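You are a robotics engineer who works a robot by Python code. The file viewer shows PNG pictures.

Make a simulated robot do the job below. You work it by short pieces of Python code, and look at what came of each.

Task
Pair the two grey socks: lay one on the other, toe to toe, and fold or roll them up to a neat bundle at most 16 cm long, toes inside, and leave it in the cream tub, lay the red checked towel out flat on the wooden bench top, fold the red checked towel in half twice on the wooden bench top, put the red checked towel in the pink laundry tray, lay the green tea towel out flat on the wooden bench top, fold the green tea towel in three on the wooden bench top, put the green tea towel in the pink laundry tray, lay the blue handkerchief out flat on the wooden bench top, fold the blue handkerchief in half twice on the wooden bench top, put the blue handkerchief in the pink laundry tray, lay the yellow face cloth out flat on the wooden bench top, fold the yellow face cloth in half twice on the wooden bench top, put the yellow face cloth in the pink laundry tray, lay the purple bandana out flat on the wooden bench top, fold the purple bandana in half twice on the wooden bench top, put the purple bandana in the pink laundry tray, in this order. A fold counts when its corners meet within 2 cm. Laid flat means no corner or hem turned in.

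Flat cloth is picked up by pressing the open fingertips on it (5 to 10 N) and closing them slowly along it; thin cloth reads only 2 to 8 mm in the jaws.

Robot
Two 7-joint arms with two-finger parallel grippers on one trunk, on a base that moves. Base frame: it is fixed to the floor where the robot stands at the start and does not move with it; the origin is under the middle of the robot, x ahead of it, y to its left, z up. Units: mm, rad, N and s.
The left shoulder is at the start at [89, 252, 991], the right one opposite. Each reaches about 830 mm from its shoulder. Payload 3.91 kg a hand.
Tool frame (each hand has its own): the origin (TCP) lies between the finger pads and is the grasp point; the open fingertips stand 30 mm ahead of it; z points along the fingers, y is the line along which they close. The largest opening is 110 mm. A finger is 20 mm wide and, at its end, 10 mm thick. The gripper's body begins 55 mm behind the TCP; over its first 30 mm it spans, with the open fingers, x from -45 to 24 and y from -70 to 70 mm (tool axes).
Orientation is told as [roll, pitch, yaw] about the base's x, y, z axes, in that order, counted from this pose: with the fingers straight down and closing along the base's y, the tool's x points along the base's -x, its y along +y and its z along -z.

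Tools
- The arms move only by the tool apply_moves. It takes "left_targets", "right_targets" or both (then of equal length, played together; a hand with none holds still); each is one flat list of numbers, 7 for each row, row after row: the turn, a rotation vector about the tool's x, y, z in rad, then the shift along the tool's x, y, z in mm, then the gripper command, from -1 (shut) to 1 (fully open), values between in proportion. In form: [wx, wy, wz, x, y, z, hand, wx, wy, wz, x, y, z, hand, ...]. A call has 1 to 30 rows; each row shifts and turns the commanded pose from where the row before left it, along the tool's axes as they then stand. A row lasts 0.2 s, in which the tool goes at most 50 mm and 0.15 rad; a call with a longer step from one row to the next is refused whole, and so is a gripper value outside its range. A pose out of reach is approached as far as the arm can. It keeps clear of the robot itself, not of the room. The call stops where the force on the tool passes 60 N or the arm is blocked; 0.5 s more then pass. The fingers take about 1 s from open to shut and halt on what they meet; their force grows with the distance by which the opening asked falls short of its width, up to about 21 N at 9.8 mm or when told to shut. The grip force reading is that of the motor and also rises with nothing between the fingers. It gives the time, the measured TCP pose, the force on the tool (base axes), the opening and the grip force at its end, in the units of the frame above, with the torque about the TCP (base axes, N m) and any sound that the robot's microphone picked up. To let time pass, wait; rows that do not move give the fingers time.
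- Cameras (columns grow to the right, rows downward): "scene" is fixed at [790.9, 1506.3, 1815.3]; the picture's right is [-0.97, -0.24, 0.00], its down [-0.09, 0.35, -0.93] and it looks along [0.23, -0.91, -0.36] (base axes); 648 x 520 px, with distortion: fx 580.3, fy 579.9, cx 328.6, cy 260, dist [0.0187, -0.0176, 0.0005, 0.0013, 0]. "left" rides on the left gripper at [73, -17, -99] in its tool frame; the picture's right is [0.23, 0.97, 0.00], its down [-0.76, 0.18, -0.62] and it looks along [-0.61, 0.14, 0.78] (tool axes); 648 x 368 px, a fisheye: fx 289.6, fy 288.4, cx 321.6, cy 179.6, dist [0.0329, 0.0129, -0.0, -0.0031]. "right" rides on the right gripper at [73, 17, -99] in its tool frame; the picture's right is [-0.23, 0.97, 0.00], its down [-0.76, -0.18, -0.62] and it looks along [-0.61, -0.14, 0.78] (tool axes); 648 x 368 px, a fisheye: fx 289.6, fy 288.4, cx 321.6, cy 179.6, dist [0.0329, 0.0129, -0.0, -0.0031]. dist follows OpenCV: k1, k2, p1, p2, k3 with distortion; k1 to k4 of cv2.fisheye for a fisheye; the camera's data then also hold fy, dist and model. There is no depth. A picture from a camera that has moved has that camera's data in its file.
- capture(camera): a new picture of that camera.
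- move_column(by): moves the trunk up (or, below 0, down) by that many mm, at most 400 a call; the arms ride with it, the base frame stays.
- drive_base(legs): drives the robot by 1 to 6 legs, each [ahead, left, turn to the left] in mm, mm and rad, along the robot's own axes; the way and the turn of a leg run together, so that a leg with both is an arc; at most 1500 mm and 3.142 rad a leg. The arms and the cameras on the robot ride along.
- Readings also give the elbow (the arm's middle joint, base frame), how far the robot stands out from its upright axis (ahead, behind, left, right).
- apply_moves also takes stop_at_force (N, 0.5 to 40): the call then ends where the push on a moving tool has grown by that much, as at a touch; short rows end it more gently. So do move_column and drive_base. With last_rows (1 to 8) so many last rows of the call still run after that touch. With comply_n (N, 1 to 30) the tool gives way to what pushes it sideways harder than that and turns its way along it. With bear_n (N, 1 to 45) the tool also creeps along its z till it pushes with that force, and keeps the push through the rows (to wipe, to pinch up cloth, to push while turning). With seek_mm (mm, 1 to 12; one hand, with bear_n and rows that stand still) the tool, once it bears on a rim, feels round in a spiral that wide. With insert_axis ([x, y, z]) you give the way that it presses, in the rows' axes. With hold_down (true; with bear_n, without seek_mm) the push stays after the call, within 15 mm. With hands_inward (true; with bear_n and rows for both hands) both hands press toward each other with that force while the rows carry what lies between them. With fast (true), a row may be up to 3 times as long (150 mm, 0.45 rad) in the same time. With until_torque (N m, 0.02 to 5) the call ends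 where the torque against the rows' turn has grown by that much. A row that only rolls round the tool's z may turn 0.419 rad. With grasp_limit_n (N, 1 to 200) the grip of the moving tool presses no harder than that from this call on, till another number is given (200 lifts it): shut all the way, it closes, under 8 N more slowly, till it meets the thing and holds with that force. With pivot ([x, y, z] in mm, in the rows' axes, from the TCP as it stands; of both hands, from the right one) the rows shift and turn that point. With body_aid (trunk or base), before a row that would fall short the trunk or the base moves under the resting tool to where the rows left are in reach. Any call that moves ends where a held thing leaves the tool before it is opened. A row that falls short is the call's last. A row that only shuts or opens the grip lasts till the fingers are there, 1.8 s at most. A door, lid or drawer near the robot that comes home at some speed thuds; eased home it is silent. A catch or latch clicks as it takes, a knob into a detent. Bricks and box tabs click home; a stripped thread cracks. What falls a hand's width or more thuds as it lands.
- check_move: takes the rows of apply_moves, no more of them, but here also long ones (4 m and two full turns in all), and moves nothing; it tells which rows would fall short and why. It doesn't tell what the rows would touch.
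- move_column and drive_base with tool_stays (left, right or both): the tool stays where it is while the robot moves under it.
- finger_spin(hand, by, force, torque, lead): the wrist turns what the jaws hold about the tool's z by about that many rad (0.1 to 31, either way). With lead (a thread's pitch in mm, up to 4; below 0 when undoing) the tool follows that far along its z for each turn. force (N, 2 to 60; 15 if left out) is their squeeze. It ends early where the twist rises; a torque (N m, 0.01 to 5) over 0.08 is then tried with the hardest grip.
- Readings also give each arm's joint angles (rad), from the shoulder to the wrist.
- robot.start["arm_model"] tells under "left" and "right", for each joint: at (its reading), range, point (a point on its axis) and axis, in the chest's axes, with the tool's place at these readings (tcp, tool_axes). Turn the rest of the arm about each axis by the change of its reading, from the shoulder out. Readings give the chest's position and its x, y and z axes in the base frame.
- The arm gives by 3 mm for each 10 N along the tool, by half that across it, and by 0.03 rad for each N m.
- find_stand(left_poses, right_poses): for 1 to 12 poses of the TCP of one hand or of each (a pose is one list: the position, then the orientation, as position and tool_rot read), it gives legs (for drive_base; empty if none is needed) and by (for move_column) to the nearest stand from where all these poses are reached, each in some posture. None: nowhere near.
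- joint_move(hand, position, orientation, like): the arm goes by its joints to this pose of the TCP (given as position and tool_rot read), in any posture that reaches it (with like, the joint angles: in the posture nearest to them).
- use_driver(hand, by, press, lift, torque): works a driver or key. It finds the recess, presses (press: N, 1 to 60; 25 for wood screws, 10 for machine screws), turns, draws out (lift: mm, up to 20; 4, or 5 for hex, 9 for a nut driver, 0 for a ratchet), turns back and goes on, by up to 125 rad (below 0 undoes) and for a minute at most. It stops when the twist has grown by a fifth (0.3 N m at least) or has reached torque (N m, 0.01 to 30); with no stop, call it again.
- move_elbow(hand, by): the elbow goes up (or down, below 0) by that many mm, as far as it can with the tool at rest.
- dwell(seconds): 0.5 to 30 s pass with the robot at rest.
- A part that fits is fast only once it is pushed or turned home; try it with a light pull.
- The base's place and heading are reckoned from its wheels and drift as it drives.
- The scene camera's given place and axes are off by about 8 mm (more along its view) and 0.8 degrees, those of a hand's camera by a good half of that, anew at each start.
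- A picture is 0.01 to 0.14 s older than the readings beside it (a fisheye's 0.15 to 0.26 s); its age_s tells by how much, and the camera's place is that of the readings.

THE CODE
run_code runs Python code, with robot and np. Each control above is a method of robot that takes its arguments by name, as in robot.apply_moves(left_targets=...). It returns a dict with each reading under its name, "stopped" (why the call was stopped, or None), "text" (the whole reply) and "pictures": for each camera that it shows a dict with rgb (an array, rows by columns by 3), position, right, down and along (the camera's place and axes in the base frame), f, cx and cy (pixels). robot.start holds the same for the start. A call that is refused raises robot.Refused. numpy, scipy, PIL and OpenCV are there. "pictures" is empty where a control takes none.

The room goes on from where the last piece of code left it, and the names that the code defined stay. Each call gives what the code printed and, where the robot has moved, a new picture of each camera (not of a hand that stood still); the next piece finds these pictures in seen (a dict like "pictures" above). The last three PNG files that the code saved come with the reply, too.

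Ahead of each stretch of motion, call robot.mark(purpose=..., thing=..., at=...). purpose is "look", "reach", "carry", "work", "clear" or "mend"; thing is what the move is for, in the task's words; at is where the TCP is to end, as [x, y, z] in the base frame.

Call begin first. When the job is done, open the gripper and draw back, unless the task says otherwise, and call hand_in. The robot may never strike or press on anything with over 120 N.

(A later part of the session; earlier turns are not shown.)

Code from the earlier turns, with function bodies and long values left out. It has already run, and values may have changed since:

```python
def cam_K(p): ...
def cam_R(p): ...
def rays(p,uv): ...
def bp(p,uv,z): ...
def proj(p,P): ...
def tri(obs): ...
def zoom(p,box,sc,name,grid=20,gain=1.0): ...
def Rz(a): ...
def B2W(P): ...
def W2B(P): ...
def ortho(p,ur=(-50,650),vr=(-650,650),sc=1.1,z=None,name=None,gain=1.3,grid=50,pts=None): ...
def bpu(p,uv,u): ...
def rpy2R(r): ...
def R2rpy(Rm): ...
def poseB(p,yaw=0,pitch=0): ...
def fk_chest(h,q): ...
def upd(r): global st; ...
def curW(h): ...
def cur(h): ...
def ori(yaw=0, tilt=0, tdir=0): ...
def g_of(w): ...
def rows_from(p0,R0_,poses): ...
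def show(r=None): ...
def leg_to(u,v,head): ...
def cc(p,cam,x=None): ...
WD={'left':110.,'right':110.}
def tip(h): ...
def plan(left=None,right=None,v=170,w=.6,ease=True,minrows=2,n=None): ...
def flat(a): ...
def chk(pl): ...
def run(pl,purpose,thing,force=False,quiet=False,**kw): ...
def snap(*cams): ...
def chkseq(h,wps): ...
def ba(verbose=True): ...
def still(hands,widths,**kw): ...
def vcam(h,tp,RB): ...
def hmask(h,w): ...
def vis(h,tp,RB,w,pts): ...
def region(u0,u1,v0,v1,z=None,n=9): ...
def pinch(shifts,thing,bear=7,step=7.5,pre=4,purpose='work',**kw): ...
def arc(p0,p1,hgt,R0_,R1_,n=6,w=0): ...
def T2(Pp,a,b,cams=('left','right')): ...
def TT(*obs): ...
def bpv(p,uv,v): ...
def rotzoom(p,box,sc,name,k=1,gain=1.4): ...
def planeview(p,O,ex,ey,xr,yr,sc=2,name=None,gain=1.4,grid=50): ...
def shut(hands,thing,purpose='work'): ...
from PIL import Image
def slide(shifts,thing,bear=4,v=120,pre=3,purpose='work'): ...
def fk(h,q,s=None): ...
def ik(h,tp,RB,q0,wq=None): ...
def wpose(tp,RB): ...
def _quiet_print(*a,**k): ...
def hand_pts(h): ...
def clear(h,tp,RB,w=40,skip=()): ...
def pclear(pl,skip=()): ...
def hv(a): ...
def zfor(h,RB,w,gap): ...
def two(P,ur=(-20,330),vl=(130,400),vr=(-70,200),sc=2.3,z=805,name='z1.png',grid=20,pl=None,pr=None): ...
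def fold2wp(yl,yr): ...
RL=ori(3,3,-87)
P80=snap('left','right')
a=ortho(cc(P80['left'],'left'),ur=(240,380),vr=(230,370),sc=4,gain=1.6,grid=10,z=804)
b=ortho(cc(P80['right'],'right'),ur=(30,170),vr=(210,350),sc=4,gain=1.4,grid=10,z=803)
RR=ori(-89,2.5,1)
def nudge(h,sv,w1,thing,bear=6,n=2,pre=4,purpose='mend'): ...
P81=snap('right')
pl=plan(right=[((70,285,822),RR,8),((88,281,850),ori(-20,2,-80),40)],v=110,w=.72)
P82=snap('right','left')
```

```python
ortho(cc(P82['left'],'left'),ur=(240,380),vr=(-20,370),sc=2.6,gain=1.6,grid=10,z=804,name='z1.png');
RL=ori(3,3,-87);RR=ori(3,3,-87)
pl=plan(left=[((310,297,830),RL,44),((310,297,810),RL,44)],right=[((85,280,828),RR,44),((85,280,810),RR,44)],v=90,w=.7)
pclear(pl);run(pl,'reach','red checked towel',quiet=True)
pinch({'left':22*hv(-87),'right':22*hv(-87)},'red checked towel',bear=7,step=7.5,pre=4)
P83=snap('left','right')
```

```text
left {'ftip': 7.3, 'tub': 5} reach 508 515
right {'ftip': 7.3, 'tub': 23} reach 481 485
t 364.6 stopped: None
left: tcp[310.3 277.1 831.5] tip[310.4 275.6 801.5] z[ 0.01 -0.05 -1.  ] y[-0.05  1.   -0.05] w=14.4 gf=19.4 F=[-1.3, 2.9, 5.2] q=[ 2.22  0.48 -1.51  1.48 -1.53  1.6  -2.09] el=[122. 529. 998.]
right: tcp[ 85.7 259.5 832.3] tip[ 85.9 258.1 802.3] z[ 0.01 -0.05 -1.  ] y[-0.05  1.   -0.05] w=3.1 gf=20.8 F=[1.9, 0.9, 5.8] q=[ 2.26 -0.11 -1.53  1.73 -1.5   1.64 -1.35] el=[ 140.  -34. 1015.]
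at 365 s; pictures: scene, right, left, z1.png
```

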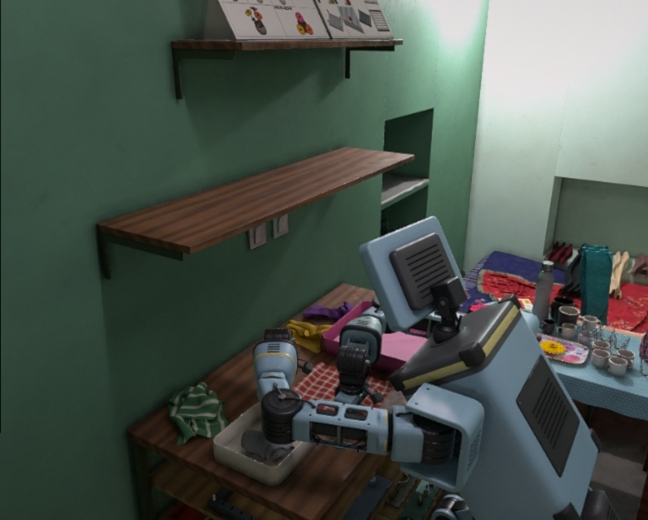

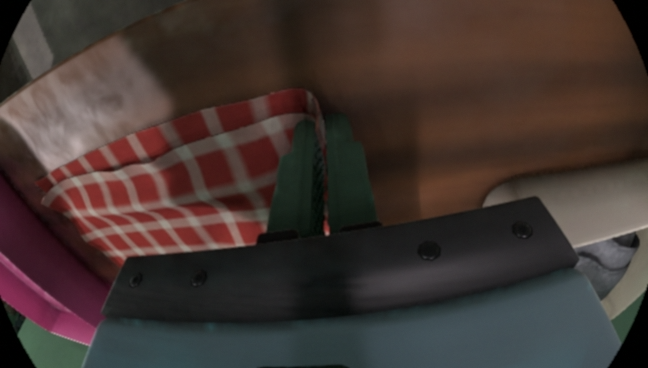

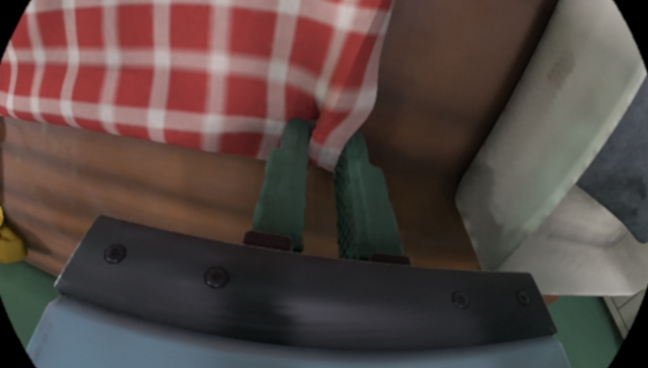

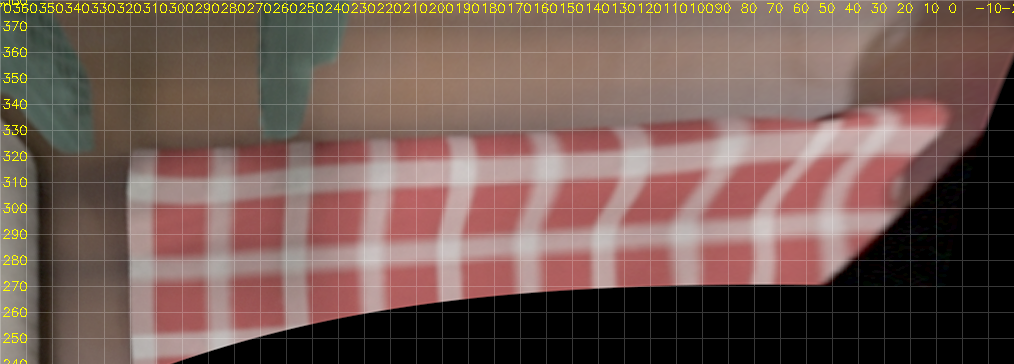

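```python
zoom(P83['right'],(240,70,400,240),6,'z1.png',gain=1.7)
zoom(P83['left'],(240,40,420,220),5.5,'z2.png',gain=1.5)
```

```text
at 365 s; pictures: z1.png, z2.png
```

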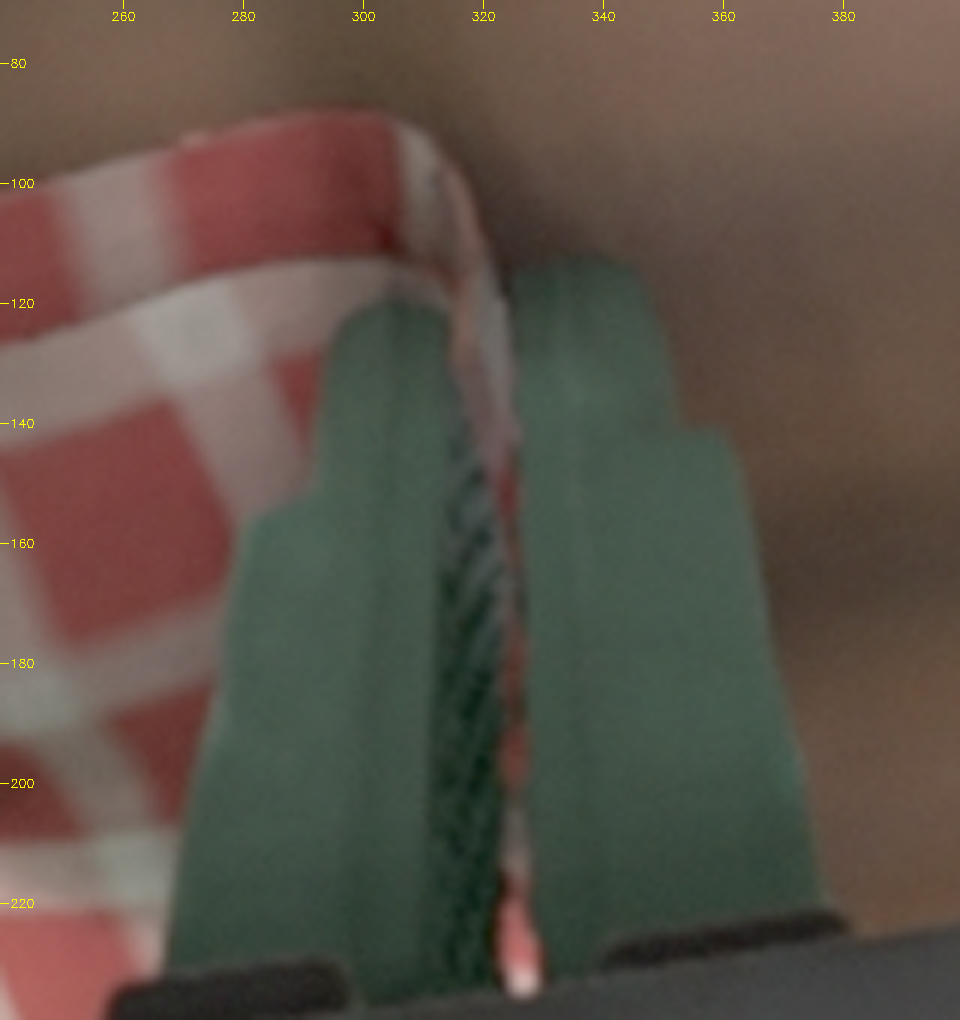

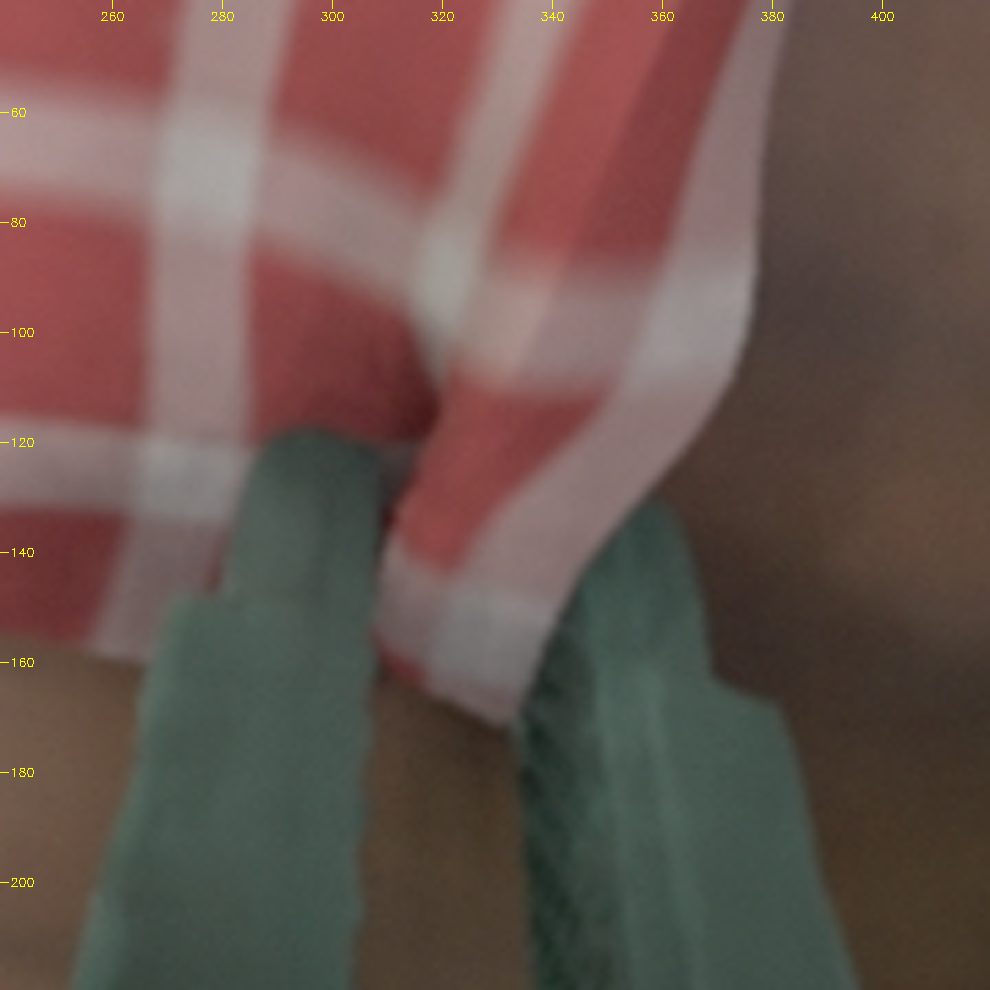

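```python
RL=ori(2,4,-87);RR=ori(2,0,0)
pl=plan(left=[((314,238,845),RL),((319,178,900),RL),((322,150,900),RL),((326,88,840),RL)],right=[((90,222,845),RR),((95,165,900),RR),((98,139,900),RR),((103,79,840),RR)],v=110)
pclear(pl);run(pl,'work','red checked towel')
P84=snap('left','right')
a=ortho(cc(P84['left'],'left'),ur=(250,400),vr=(-30,200),sc=2.8,gain=1.6,grid=10,z=804)
b=ortho(cc(P84['right'],'right'),ur=(30,180),vr=(-30,200),sc=2.8,gain=1.4,grid=10,z=803)
Image.fromarray(np.vstack([a,b])).save('z1.png')
```

```text
left {'ftip': 4.4, 'tub': 18} reach 513 598
right {'ftip': 5.1, 'tub': 27} reach 350 459
rows 14
t 367.8 stopped: None
left: tcp[326.2  89.9 868.8] tip[326.3  87.9 838.9] z[ 0.   -0.07 -1.  ] y[-0.04  1.   -0.07] w=14.4 gf=18.8 F=[0.0, 0.9, 0.2] q=[ 2.3  -0.08 -1.49  0.93 -1.51  1.63 -2.09] el=[ 137.  346. 1024.]
right: tcp[103.6  78.  867.7] tip[103.5  77.7 837.7] z[-0.   -0.01 -1.  ] y[-0.03  1.   -0.01] w=3.4 gf=21.0 F=[-1.0, -0.1, 0.1] q=[ 2.31  0.47 -1.44  2.18 -1.39  1.67 -1.45] el=[ 121. -228. 1022.]
at 368 s; pictures: scene, right, left, z1.png
```

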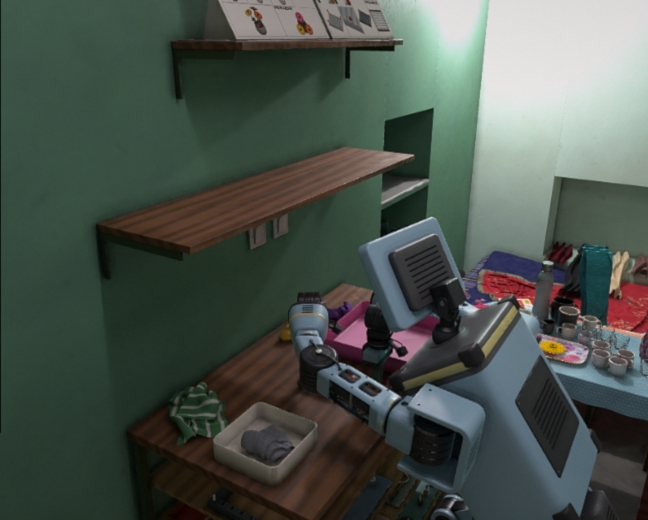

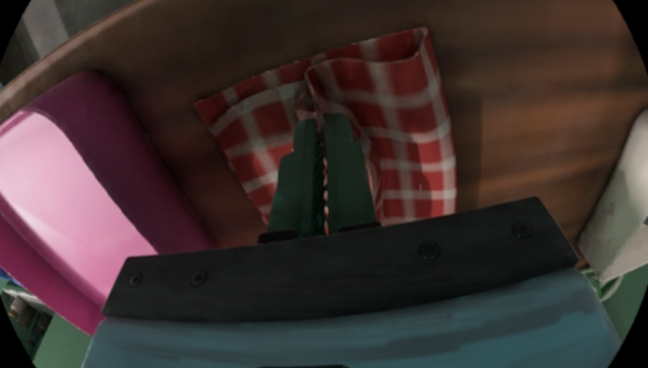

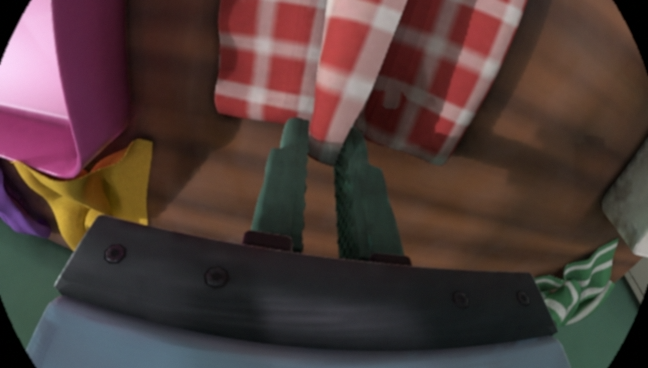

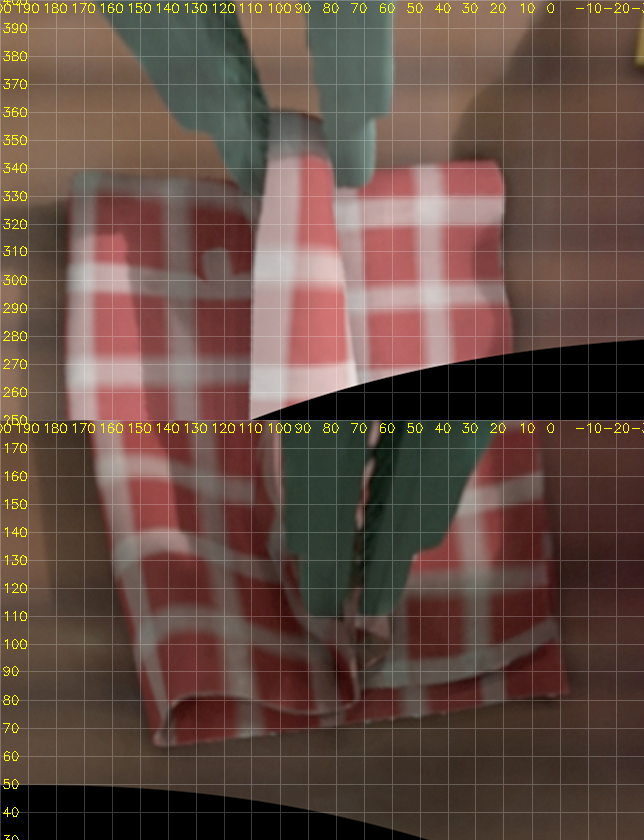

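```python
RL=ori(5,0,0);RR=ori(5,0,0)
pl=plan(left=[((326,70,824),RL),((326,61,812),RL)],right=[((106,54,824),RR),((108,41,812),RR)],v=70)
pclear(pl);run(pl,'work','red checked towel')
tl=tip('left');tr=tip('right')
pl=plan(left=[(tl+[0,0,2],None,50),(tl+[0,0,35],None,50)],right=[(tr+[0,0,2],None,44),(tr+[0,0,35],None,44)],v=100)
pclear(pl);run(pl,'clear','red checked towel',quiet=True)
P85=snap('left','right')
def vtwo(P,ul=(250,400),ur=(30,180),vr=(-30,200),sc=3.4,z=806,name='z1.png'):
    a=ortho(cc(P['left'],'left'),ur=ul,vr=vr,sc=sc,gain=1.6,grid=20,z=z)
    b=ortho(cc(P['right'],'right'),ur=ur,vr=vr,sc=sc,gain=1.7,grid=20,z=z)
    Image.fromarray(np.vstack([a,b])).save(name)
vtwo(P85)
```

```text
left {'tray': 52, 'ftip': 11.0} reach 600 618
right {'tray': 41, 'ftip': 11.0} reach 332 349
rows 5
t 369.6 stopped: None
left: tcp[327.4  61.1 840.2] tip[327.3  61.  810.2] z[-0. -0. -1.] y[-0.09  1.   -0.  ] w=14.4 gf=19.8 F=[-0.4, 0.3, 0.2] q=[ 2.22 -0.24 -1.44  0.73 -1.64  1.66 -2.09] el=[ 127.  301. 1001.]
right: tcp[109.1  40.2 843.5] tip[109.2  40.3 813.5] z[ 0.    0.01 -1.  ] y[-0.08  1.    0.  ] w=3.7 gf=20.8 F=[1.5, -1.6, 2.6] q=[ 2.24  0.61 -1.47  2.25 -1.47  1.64 -1.58] el=[ 106. -269. 1007.]
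left {'tray': 51, 'ftip': 9.2} reach 619 622
right {'tray': 42, 'ftip': 12.4} reach 332 339
CHECK: left hand would fall short: row 4, 5, 6 (row 4: the arm would meet the robot's body; short by 8.0 mm and 0.0 rad; no clear posture reaches the last pose from here; it does with the base 0.0 mm ahead and -100.0 to the left; it does with the tool turned by [-0.262, 0.052, 0.0] rad about the base axes; with body_aid the robot looks for a place from which the rows are in reach)
Traceback (most recent call last):
  File "code152", line 6, in <module>
    pclear(pl);run(pl,'clear','red checked towel',quiet=True)
               ~~~^^^^^^^^^^^^^^^^^^^^^^^^^^^^^^^^^^^^^^^^^^^
  File "code15", line 45, in run
    if not force: raise RuntimeError('not in reach')
                  ^^^^^^^^^^^^^^^^^^^^^^^^^^^^^^^^^^
RuntimeError: not in reach
at 370 s; pictures: scene, right, left
```

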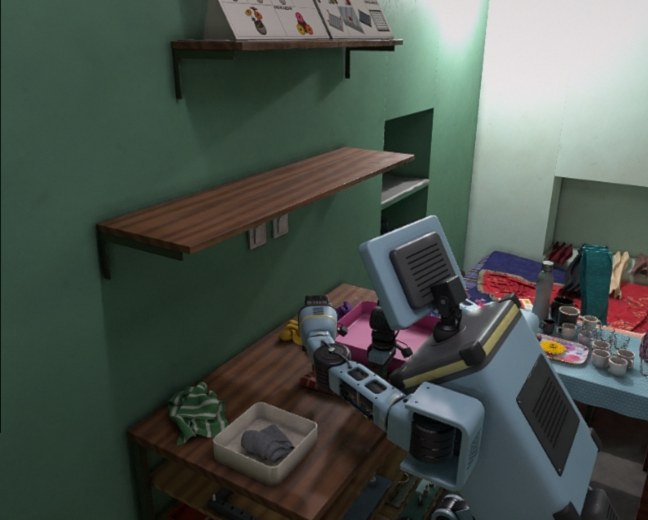

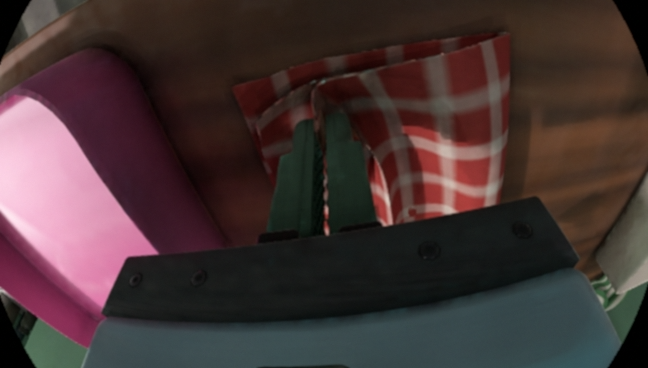

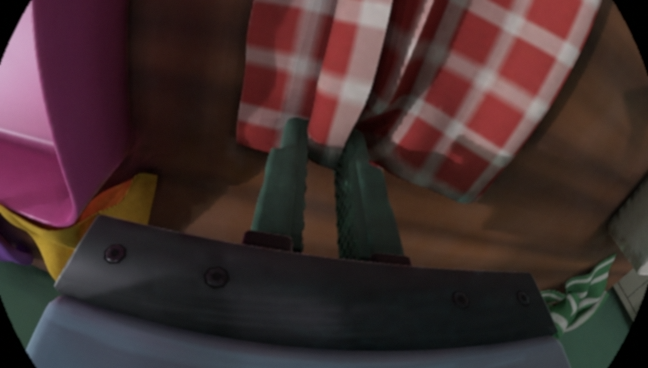

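```python
P85a=snap('left','right')
tl=tip('left');tr=tip('right')
pl=plan(left=[(tl+[0,0,3],ori(5,3,-60),50),(tl+[0,4,38],ori(5,12,-60),50)],right=[(tr+[0,0,1],None,44),(tr+[0,0,35],None,44)],v=100)
pclear(pl);run(pl,'clear','red checked towel',quiet=True)
P85=snap('left','right')
def vtwo(P,ul=(250,400),ur=(30,180),vr=(-30,200),sc=3.4,z=806,name='z1.png'):
    a=ortho(cc(P['left'],'left'),ur=ul,vr=vr,sc=sc,gain=1.6,grid=20,z=z)
    b=ortho(cc(P['right'],'right'),ur=ur,vr=vr,sc=sc,gain=1.7,grid=20,z=z)
    Image.fromarray(np.vstack([a,b])).save(name)
vtwo(P85)
```

```text
left {'tray': 51, 'ftip': 9.1} reach 580 618
right {'tray': 42, 'ftip': 12.4} reach 332 339
at 371 s; pictures: scene, right, left, z1.png
```

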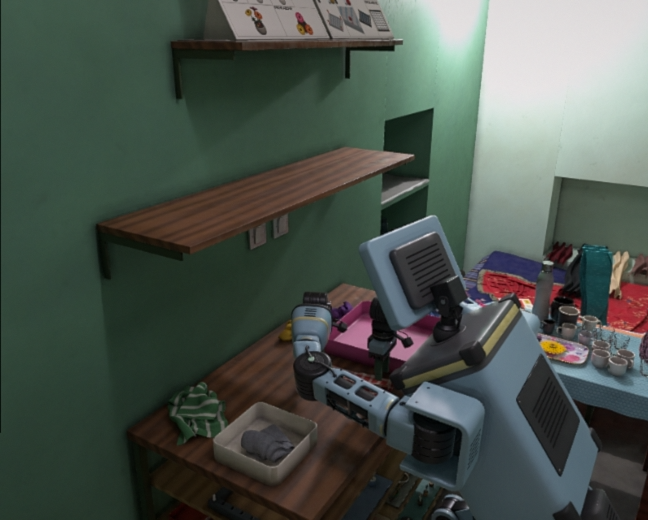

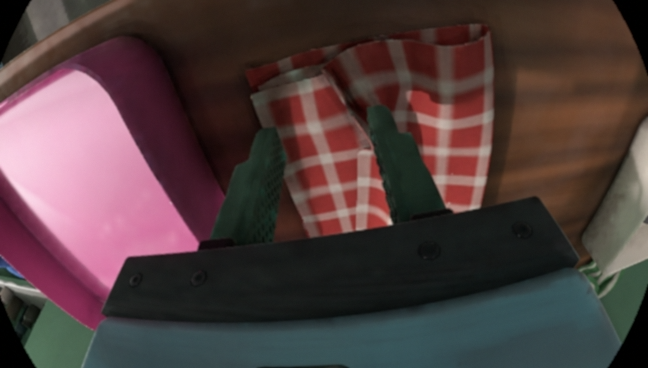

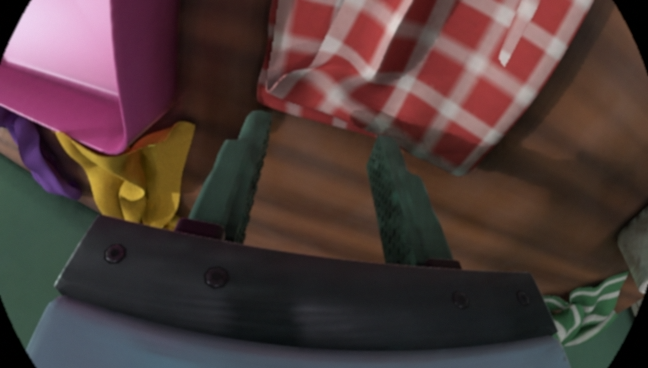

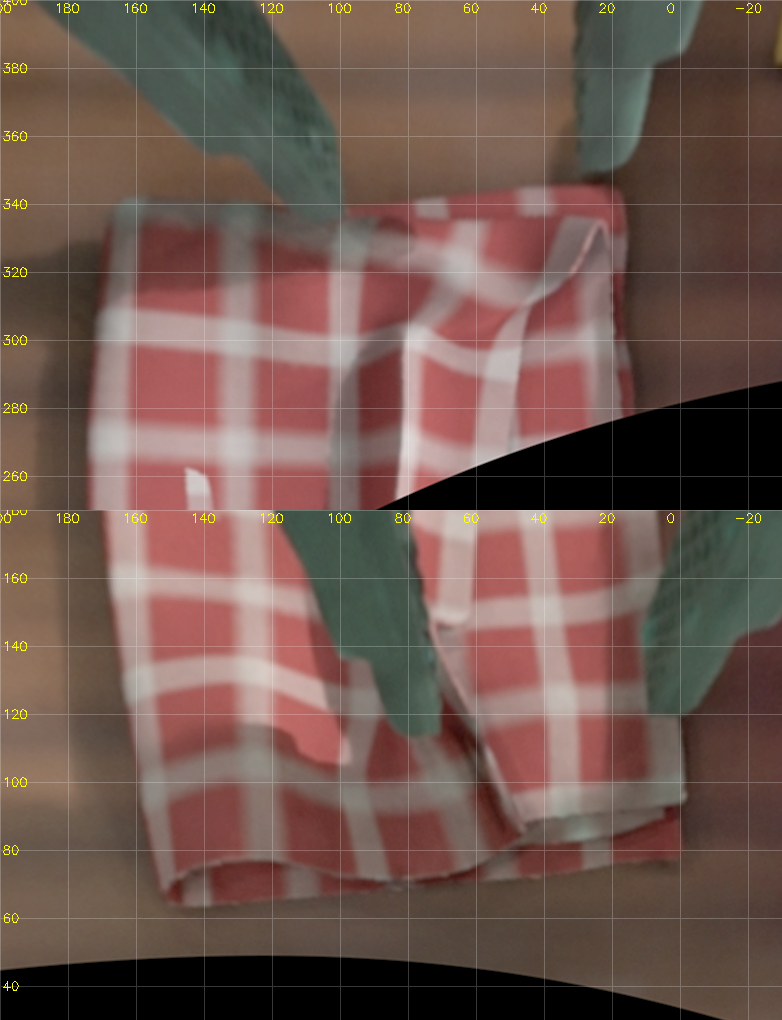

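```python
zoom(P85['right'],(235,20,435,240),4.6,'z1.png',gain=2.0)
zoom(P85['left'],(240,0,440,150),5.5,'z2.png',gain=1.5)
zoom(P85a['right'],(220,30,430,240),4.6,'z3.png',gain=2.0)
```

```text
at 371 s; pictures: z1.png, z2.png, z3.png
```

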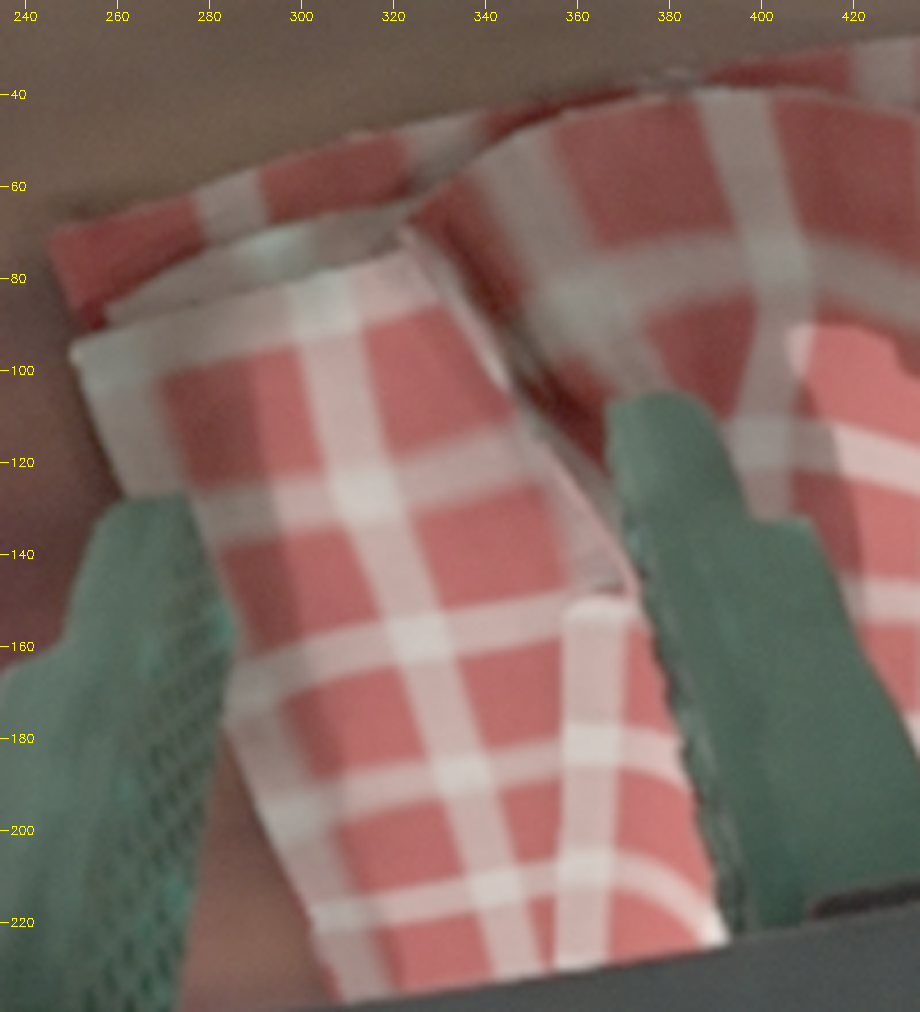

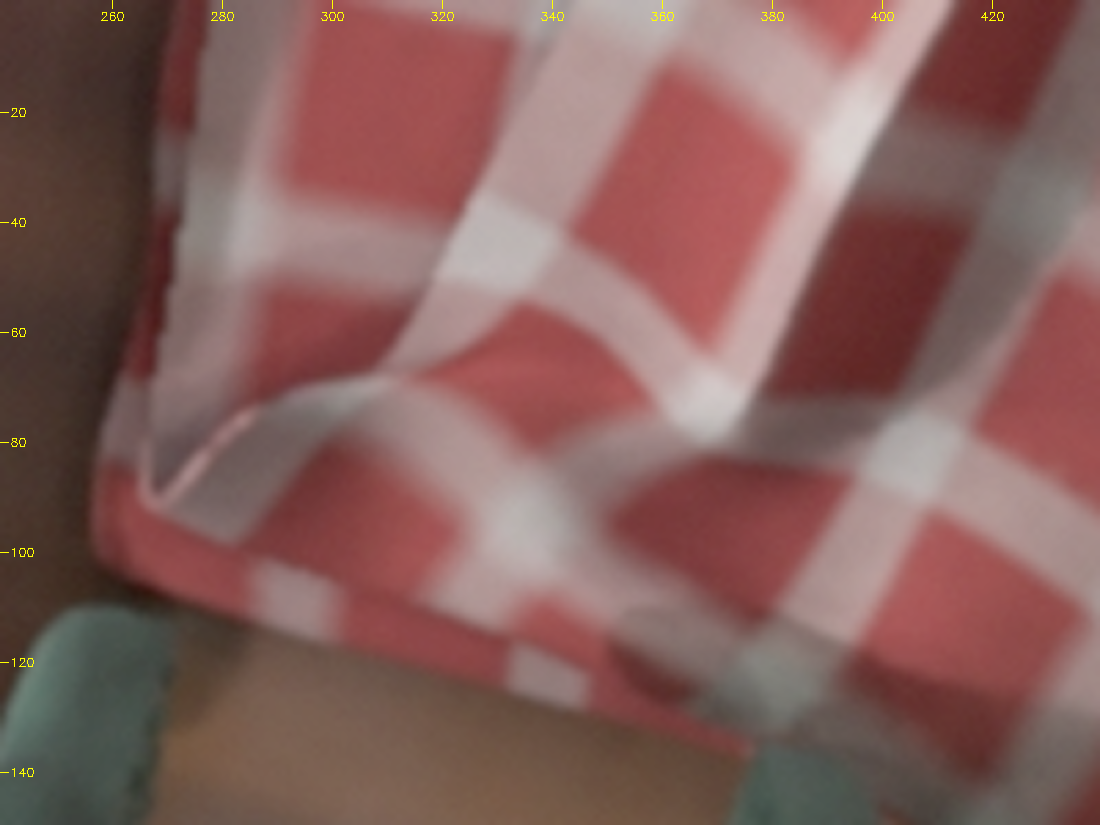

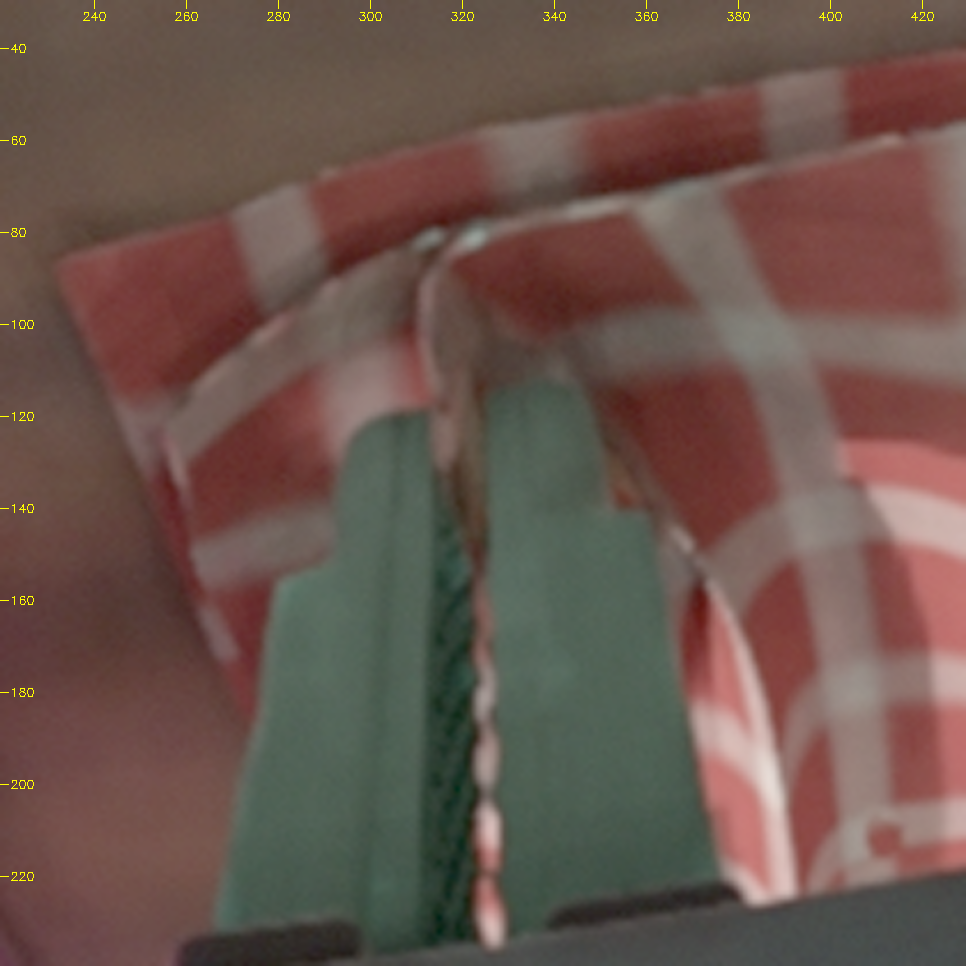

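```python
RL=ori(5,18,-65);RR=ori(5,0,0)
zl=zfor('left',RL,0,0)
pl=plan(left=[((305,100,862),ori(5,15,-60),10),((287,125,zl+26),RL,0),((289,95,zl+13),RL,0),((292,65,zl+9),RL,0),((295,32,zl+8),RL,0),((297,36,zl+45),ori(5,20,-65),0)],
        right=[((108,75,865),RR,10),((108,108,828),RR,0),((110,76,815),RR,0),((111,50,810),RR,0),((112,14,809),RR,0),((112,16,850),RR,0)],v=90)
pclear(pl);run(pl,'work','red checked towel')
P86=snap('left','right');vtwo(P86,ur=(30,230))
```

```text
left {'ftip': 8.2} reach 498 573
right {'tray': 35, 'ftip': 8.2} reach 325 368
rows 15
t 374.8 stopped: None
left: tcp[291.4  45.1 877.7] tip[295.7  35.9 849.5] z[ 0.14 -0.31 -0.94] y[-0.06  0.95 -0.32] w=0.0 gf=15.9 F=[-0.7, -1.0, -1.0] q=[ 2.19  0.02 -1.33  1.29 -1.7   1.45 -1.8 ] el=[144. 378. 989.]
right: tcp[113.7  16.3 880.7] tip[113.8  16.4 850.7] z[ 0.  0. -1.] y[-0.09  1.    0.  ] w=0.0 gf=16.5 F=[0.6, 0.3, 0.2] q=[ 2.33  0.68 -1.42  2.25 -1.35  1.69 -1.64] el=[  88. -290. 1028.]
at 375 s; pictures: scene, right, left, z1.png
```

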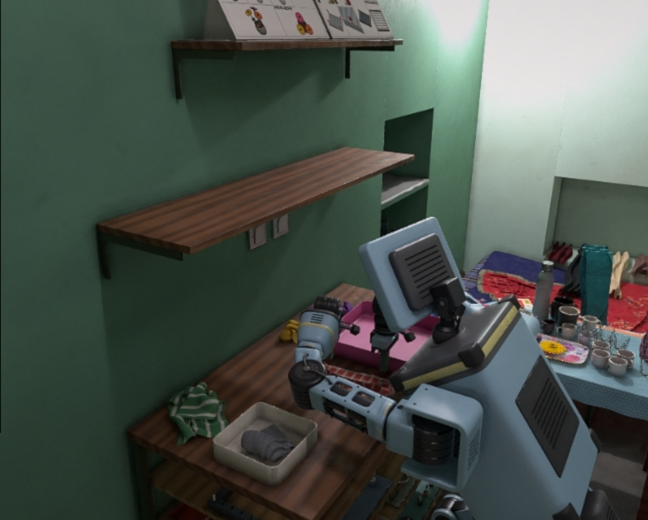

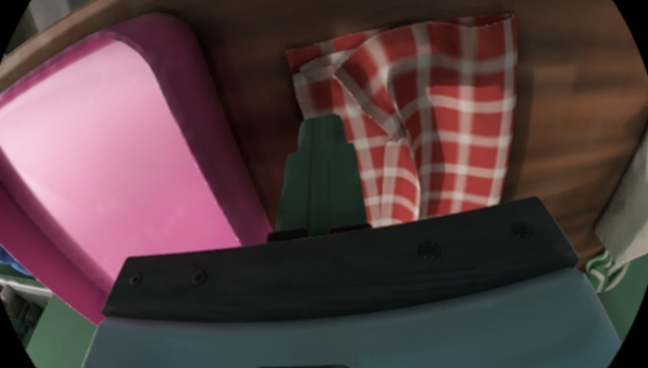

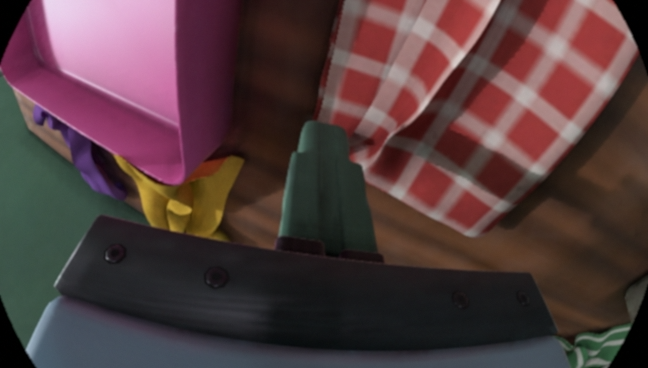

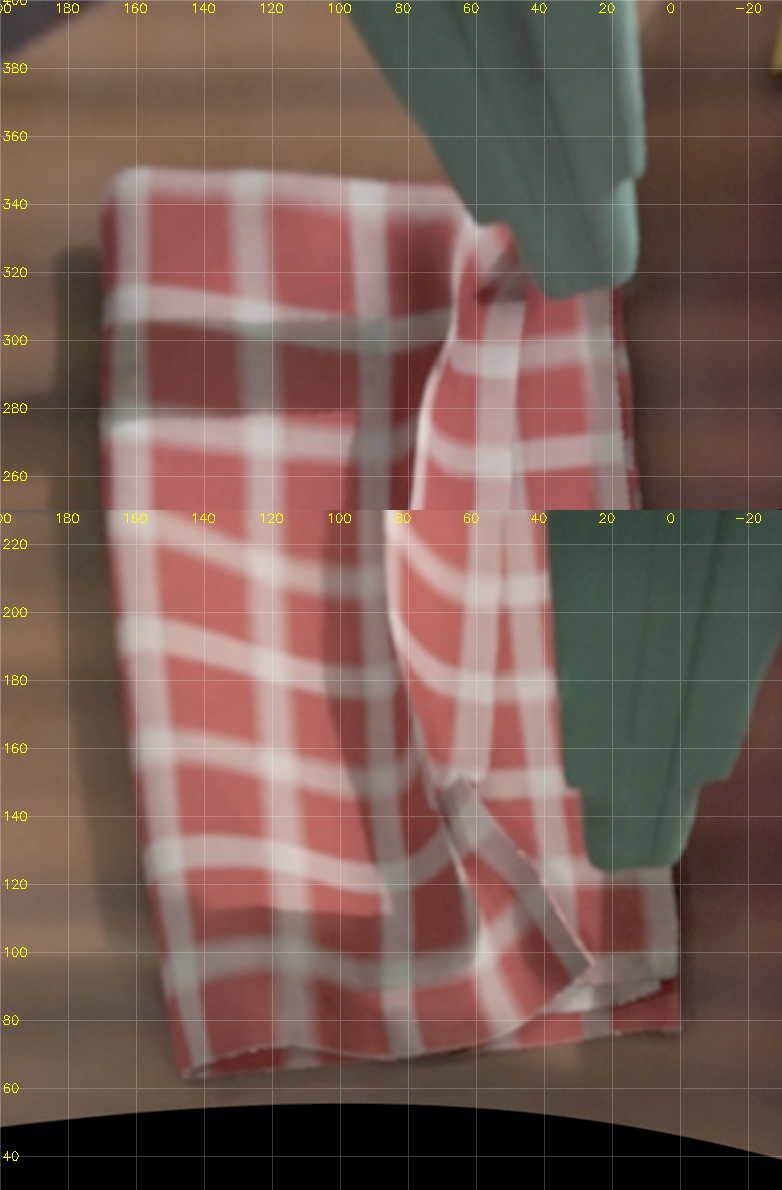

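```python
RR=ori(5,0,0)
pl=plan(left=[((315,140,905),ori(5,12,-60),20),((340,260,950),ori(5,8,-60),40)],right=[((135,50,862),RR,20),((185,81,855),RR,34)],v=190)
run(pl,'clear','red checked towel',quiet=True)
P87=snap('right')
pl=plan(right=[((185,81,812),RR,34)],v=80);run(pl,'work','red checked towel',quiet=True)
nudge('right',22*hv(-85),78,'red checked towel',bear=3,n=5,pre=5,purpose='work')
pl=plan(right=[(tip('right')+[0,0,30],RR,78),((135,55,880),RR,60)],v=150);run(pl,'clear','red checked towel',quiet=True)
P88=snap('left','right')
a=ortho(cc(P88['left'],'left'),ur=(200,400),vr=(-30,200),sc=2.8,gain=1.6,grid=20,z=806)
b=ortho(cc(P88['right'],'right'),ur=(40,380),vr=(-30,200),sc=2.8,gain=1.7,grid=20,z=806)
Image.fromarray(b).save('z1.png');Image.fromarray(a).save('z2.png')
```

```text
t 381.2 stopped: None
left: tcp[338.7 262.4 979.9] tip[340.8 258.7 950.2] z[ 0.07 -0.12 -0.99] y[-0.08  0.99 -0.13] w=40.2 gf=0.0 F=[-0.3, -0.9, 0.1] q=[ 2.37  0.36 -1.28  1.24 -1.51  1.81 -2.14] el=[ 125.  492. 1055.]
right: tcp[187.2  60.8 834.1] tip[187.2  60.8 804.1] z[ 0.  0. -1.] y[-0.09  1.    0.  ] w=77.9 gf=0.1 F=[0.8, 1.5, 3.2] q=[ 2.23  0.52 -1.51  1.95 -1.52  1.63 -1.79] el=[ 114. -241. 1005.]
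at 383 s; pictures: scene, right, left, z1.png, z2.png
```

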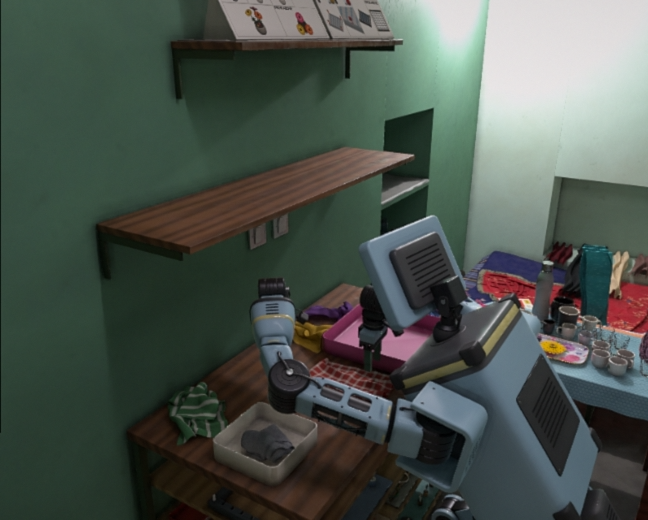

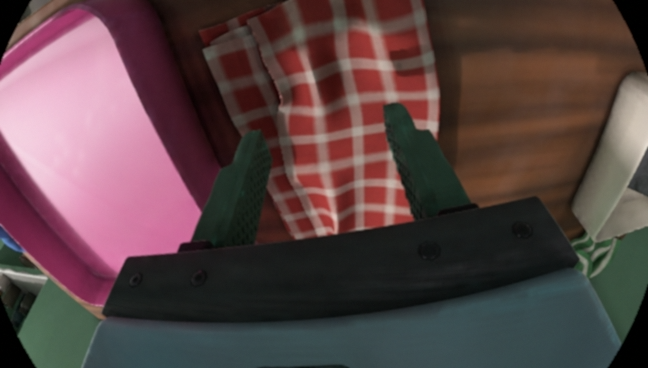

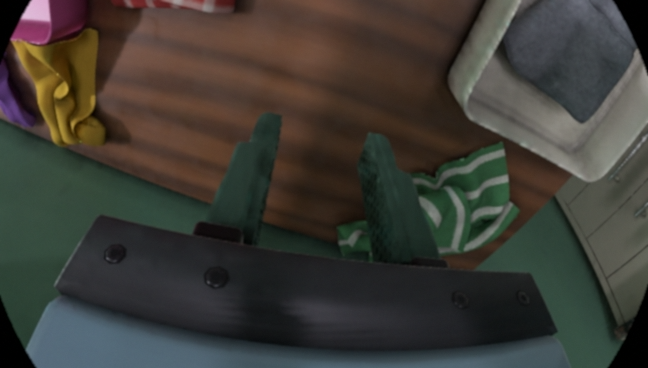

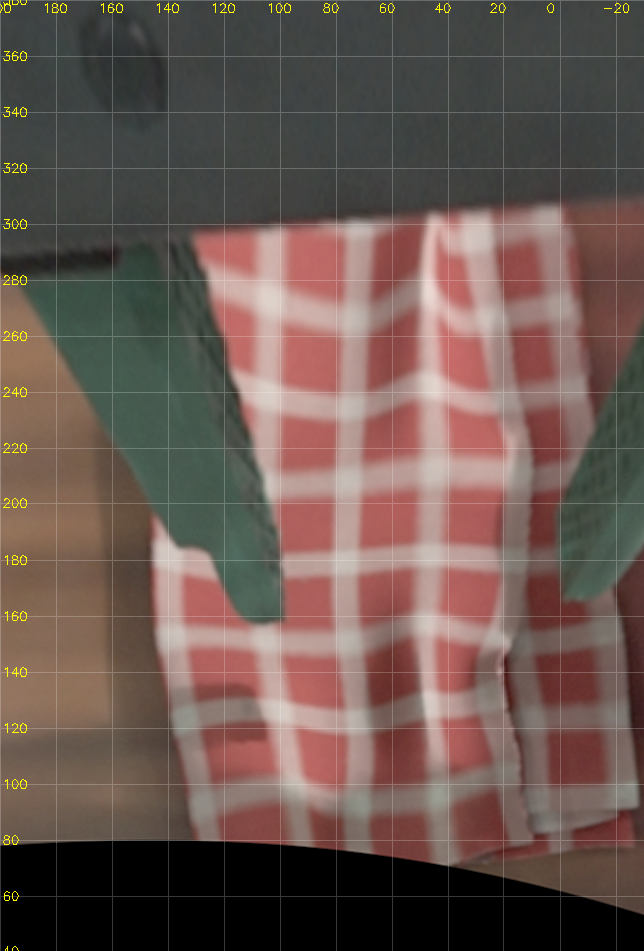

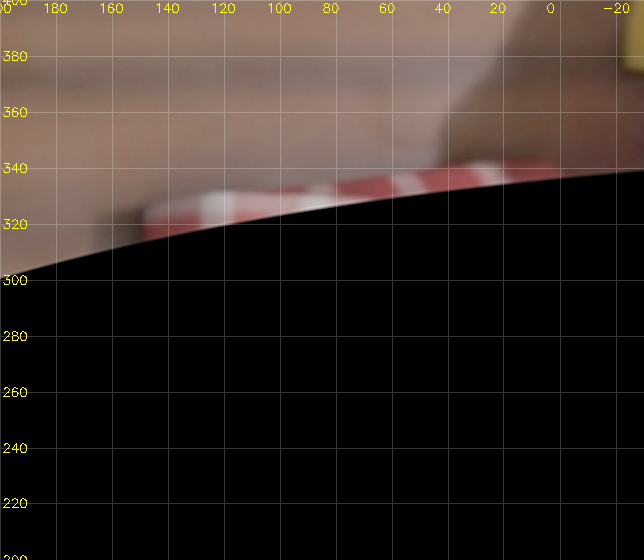

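```python
ims=[ortho(cc(P['right'],'right'),ur=(50,200),vr=(-40,190),sc=2.8,gain=1.9,grid=20,z=808) for P in(P84,P85a,P85,P88)]
Image.fromarray(np.vstack([np.hstack(ims[:2]),np.hstack(ims[2:])])).save('z1.png')
ims=[ortho(cc(P['left'],'left'),ur=(250,380),vr=(-20,210),sc=2.8,gain=1.6,grid=20,z=808) for P in(P84,P85a,P85,P86)]
Image.fromarray(np.vstack([np.hstack(ims[:2]),np.hstack(ims[2:])])).save('z2.png')
zoom(P88['right'],(180,0,460,240),4,'z3.png',gain=1.9)
```

```text
at 383 s; pictures: z1.png, z2.png, z3.png
```

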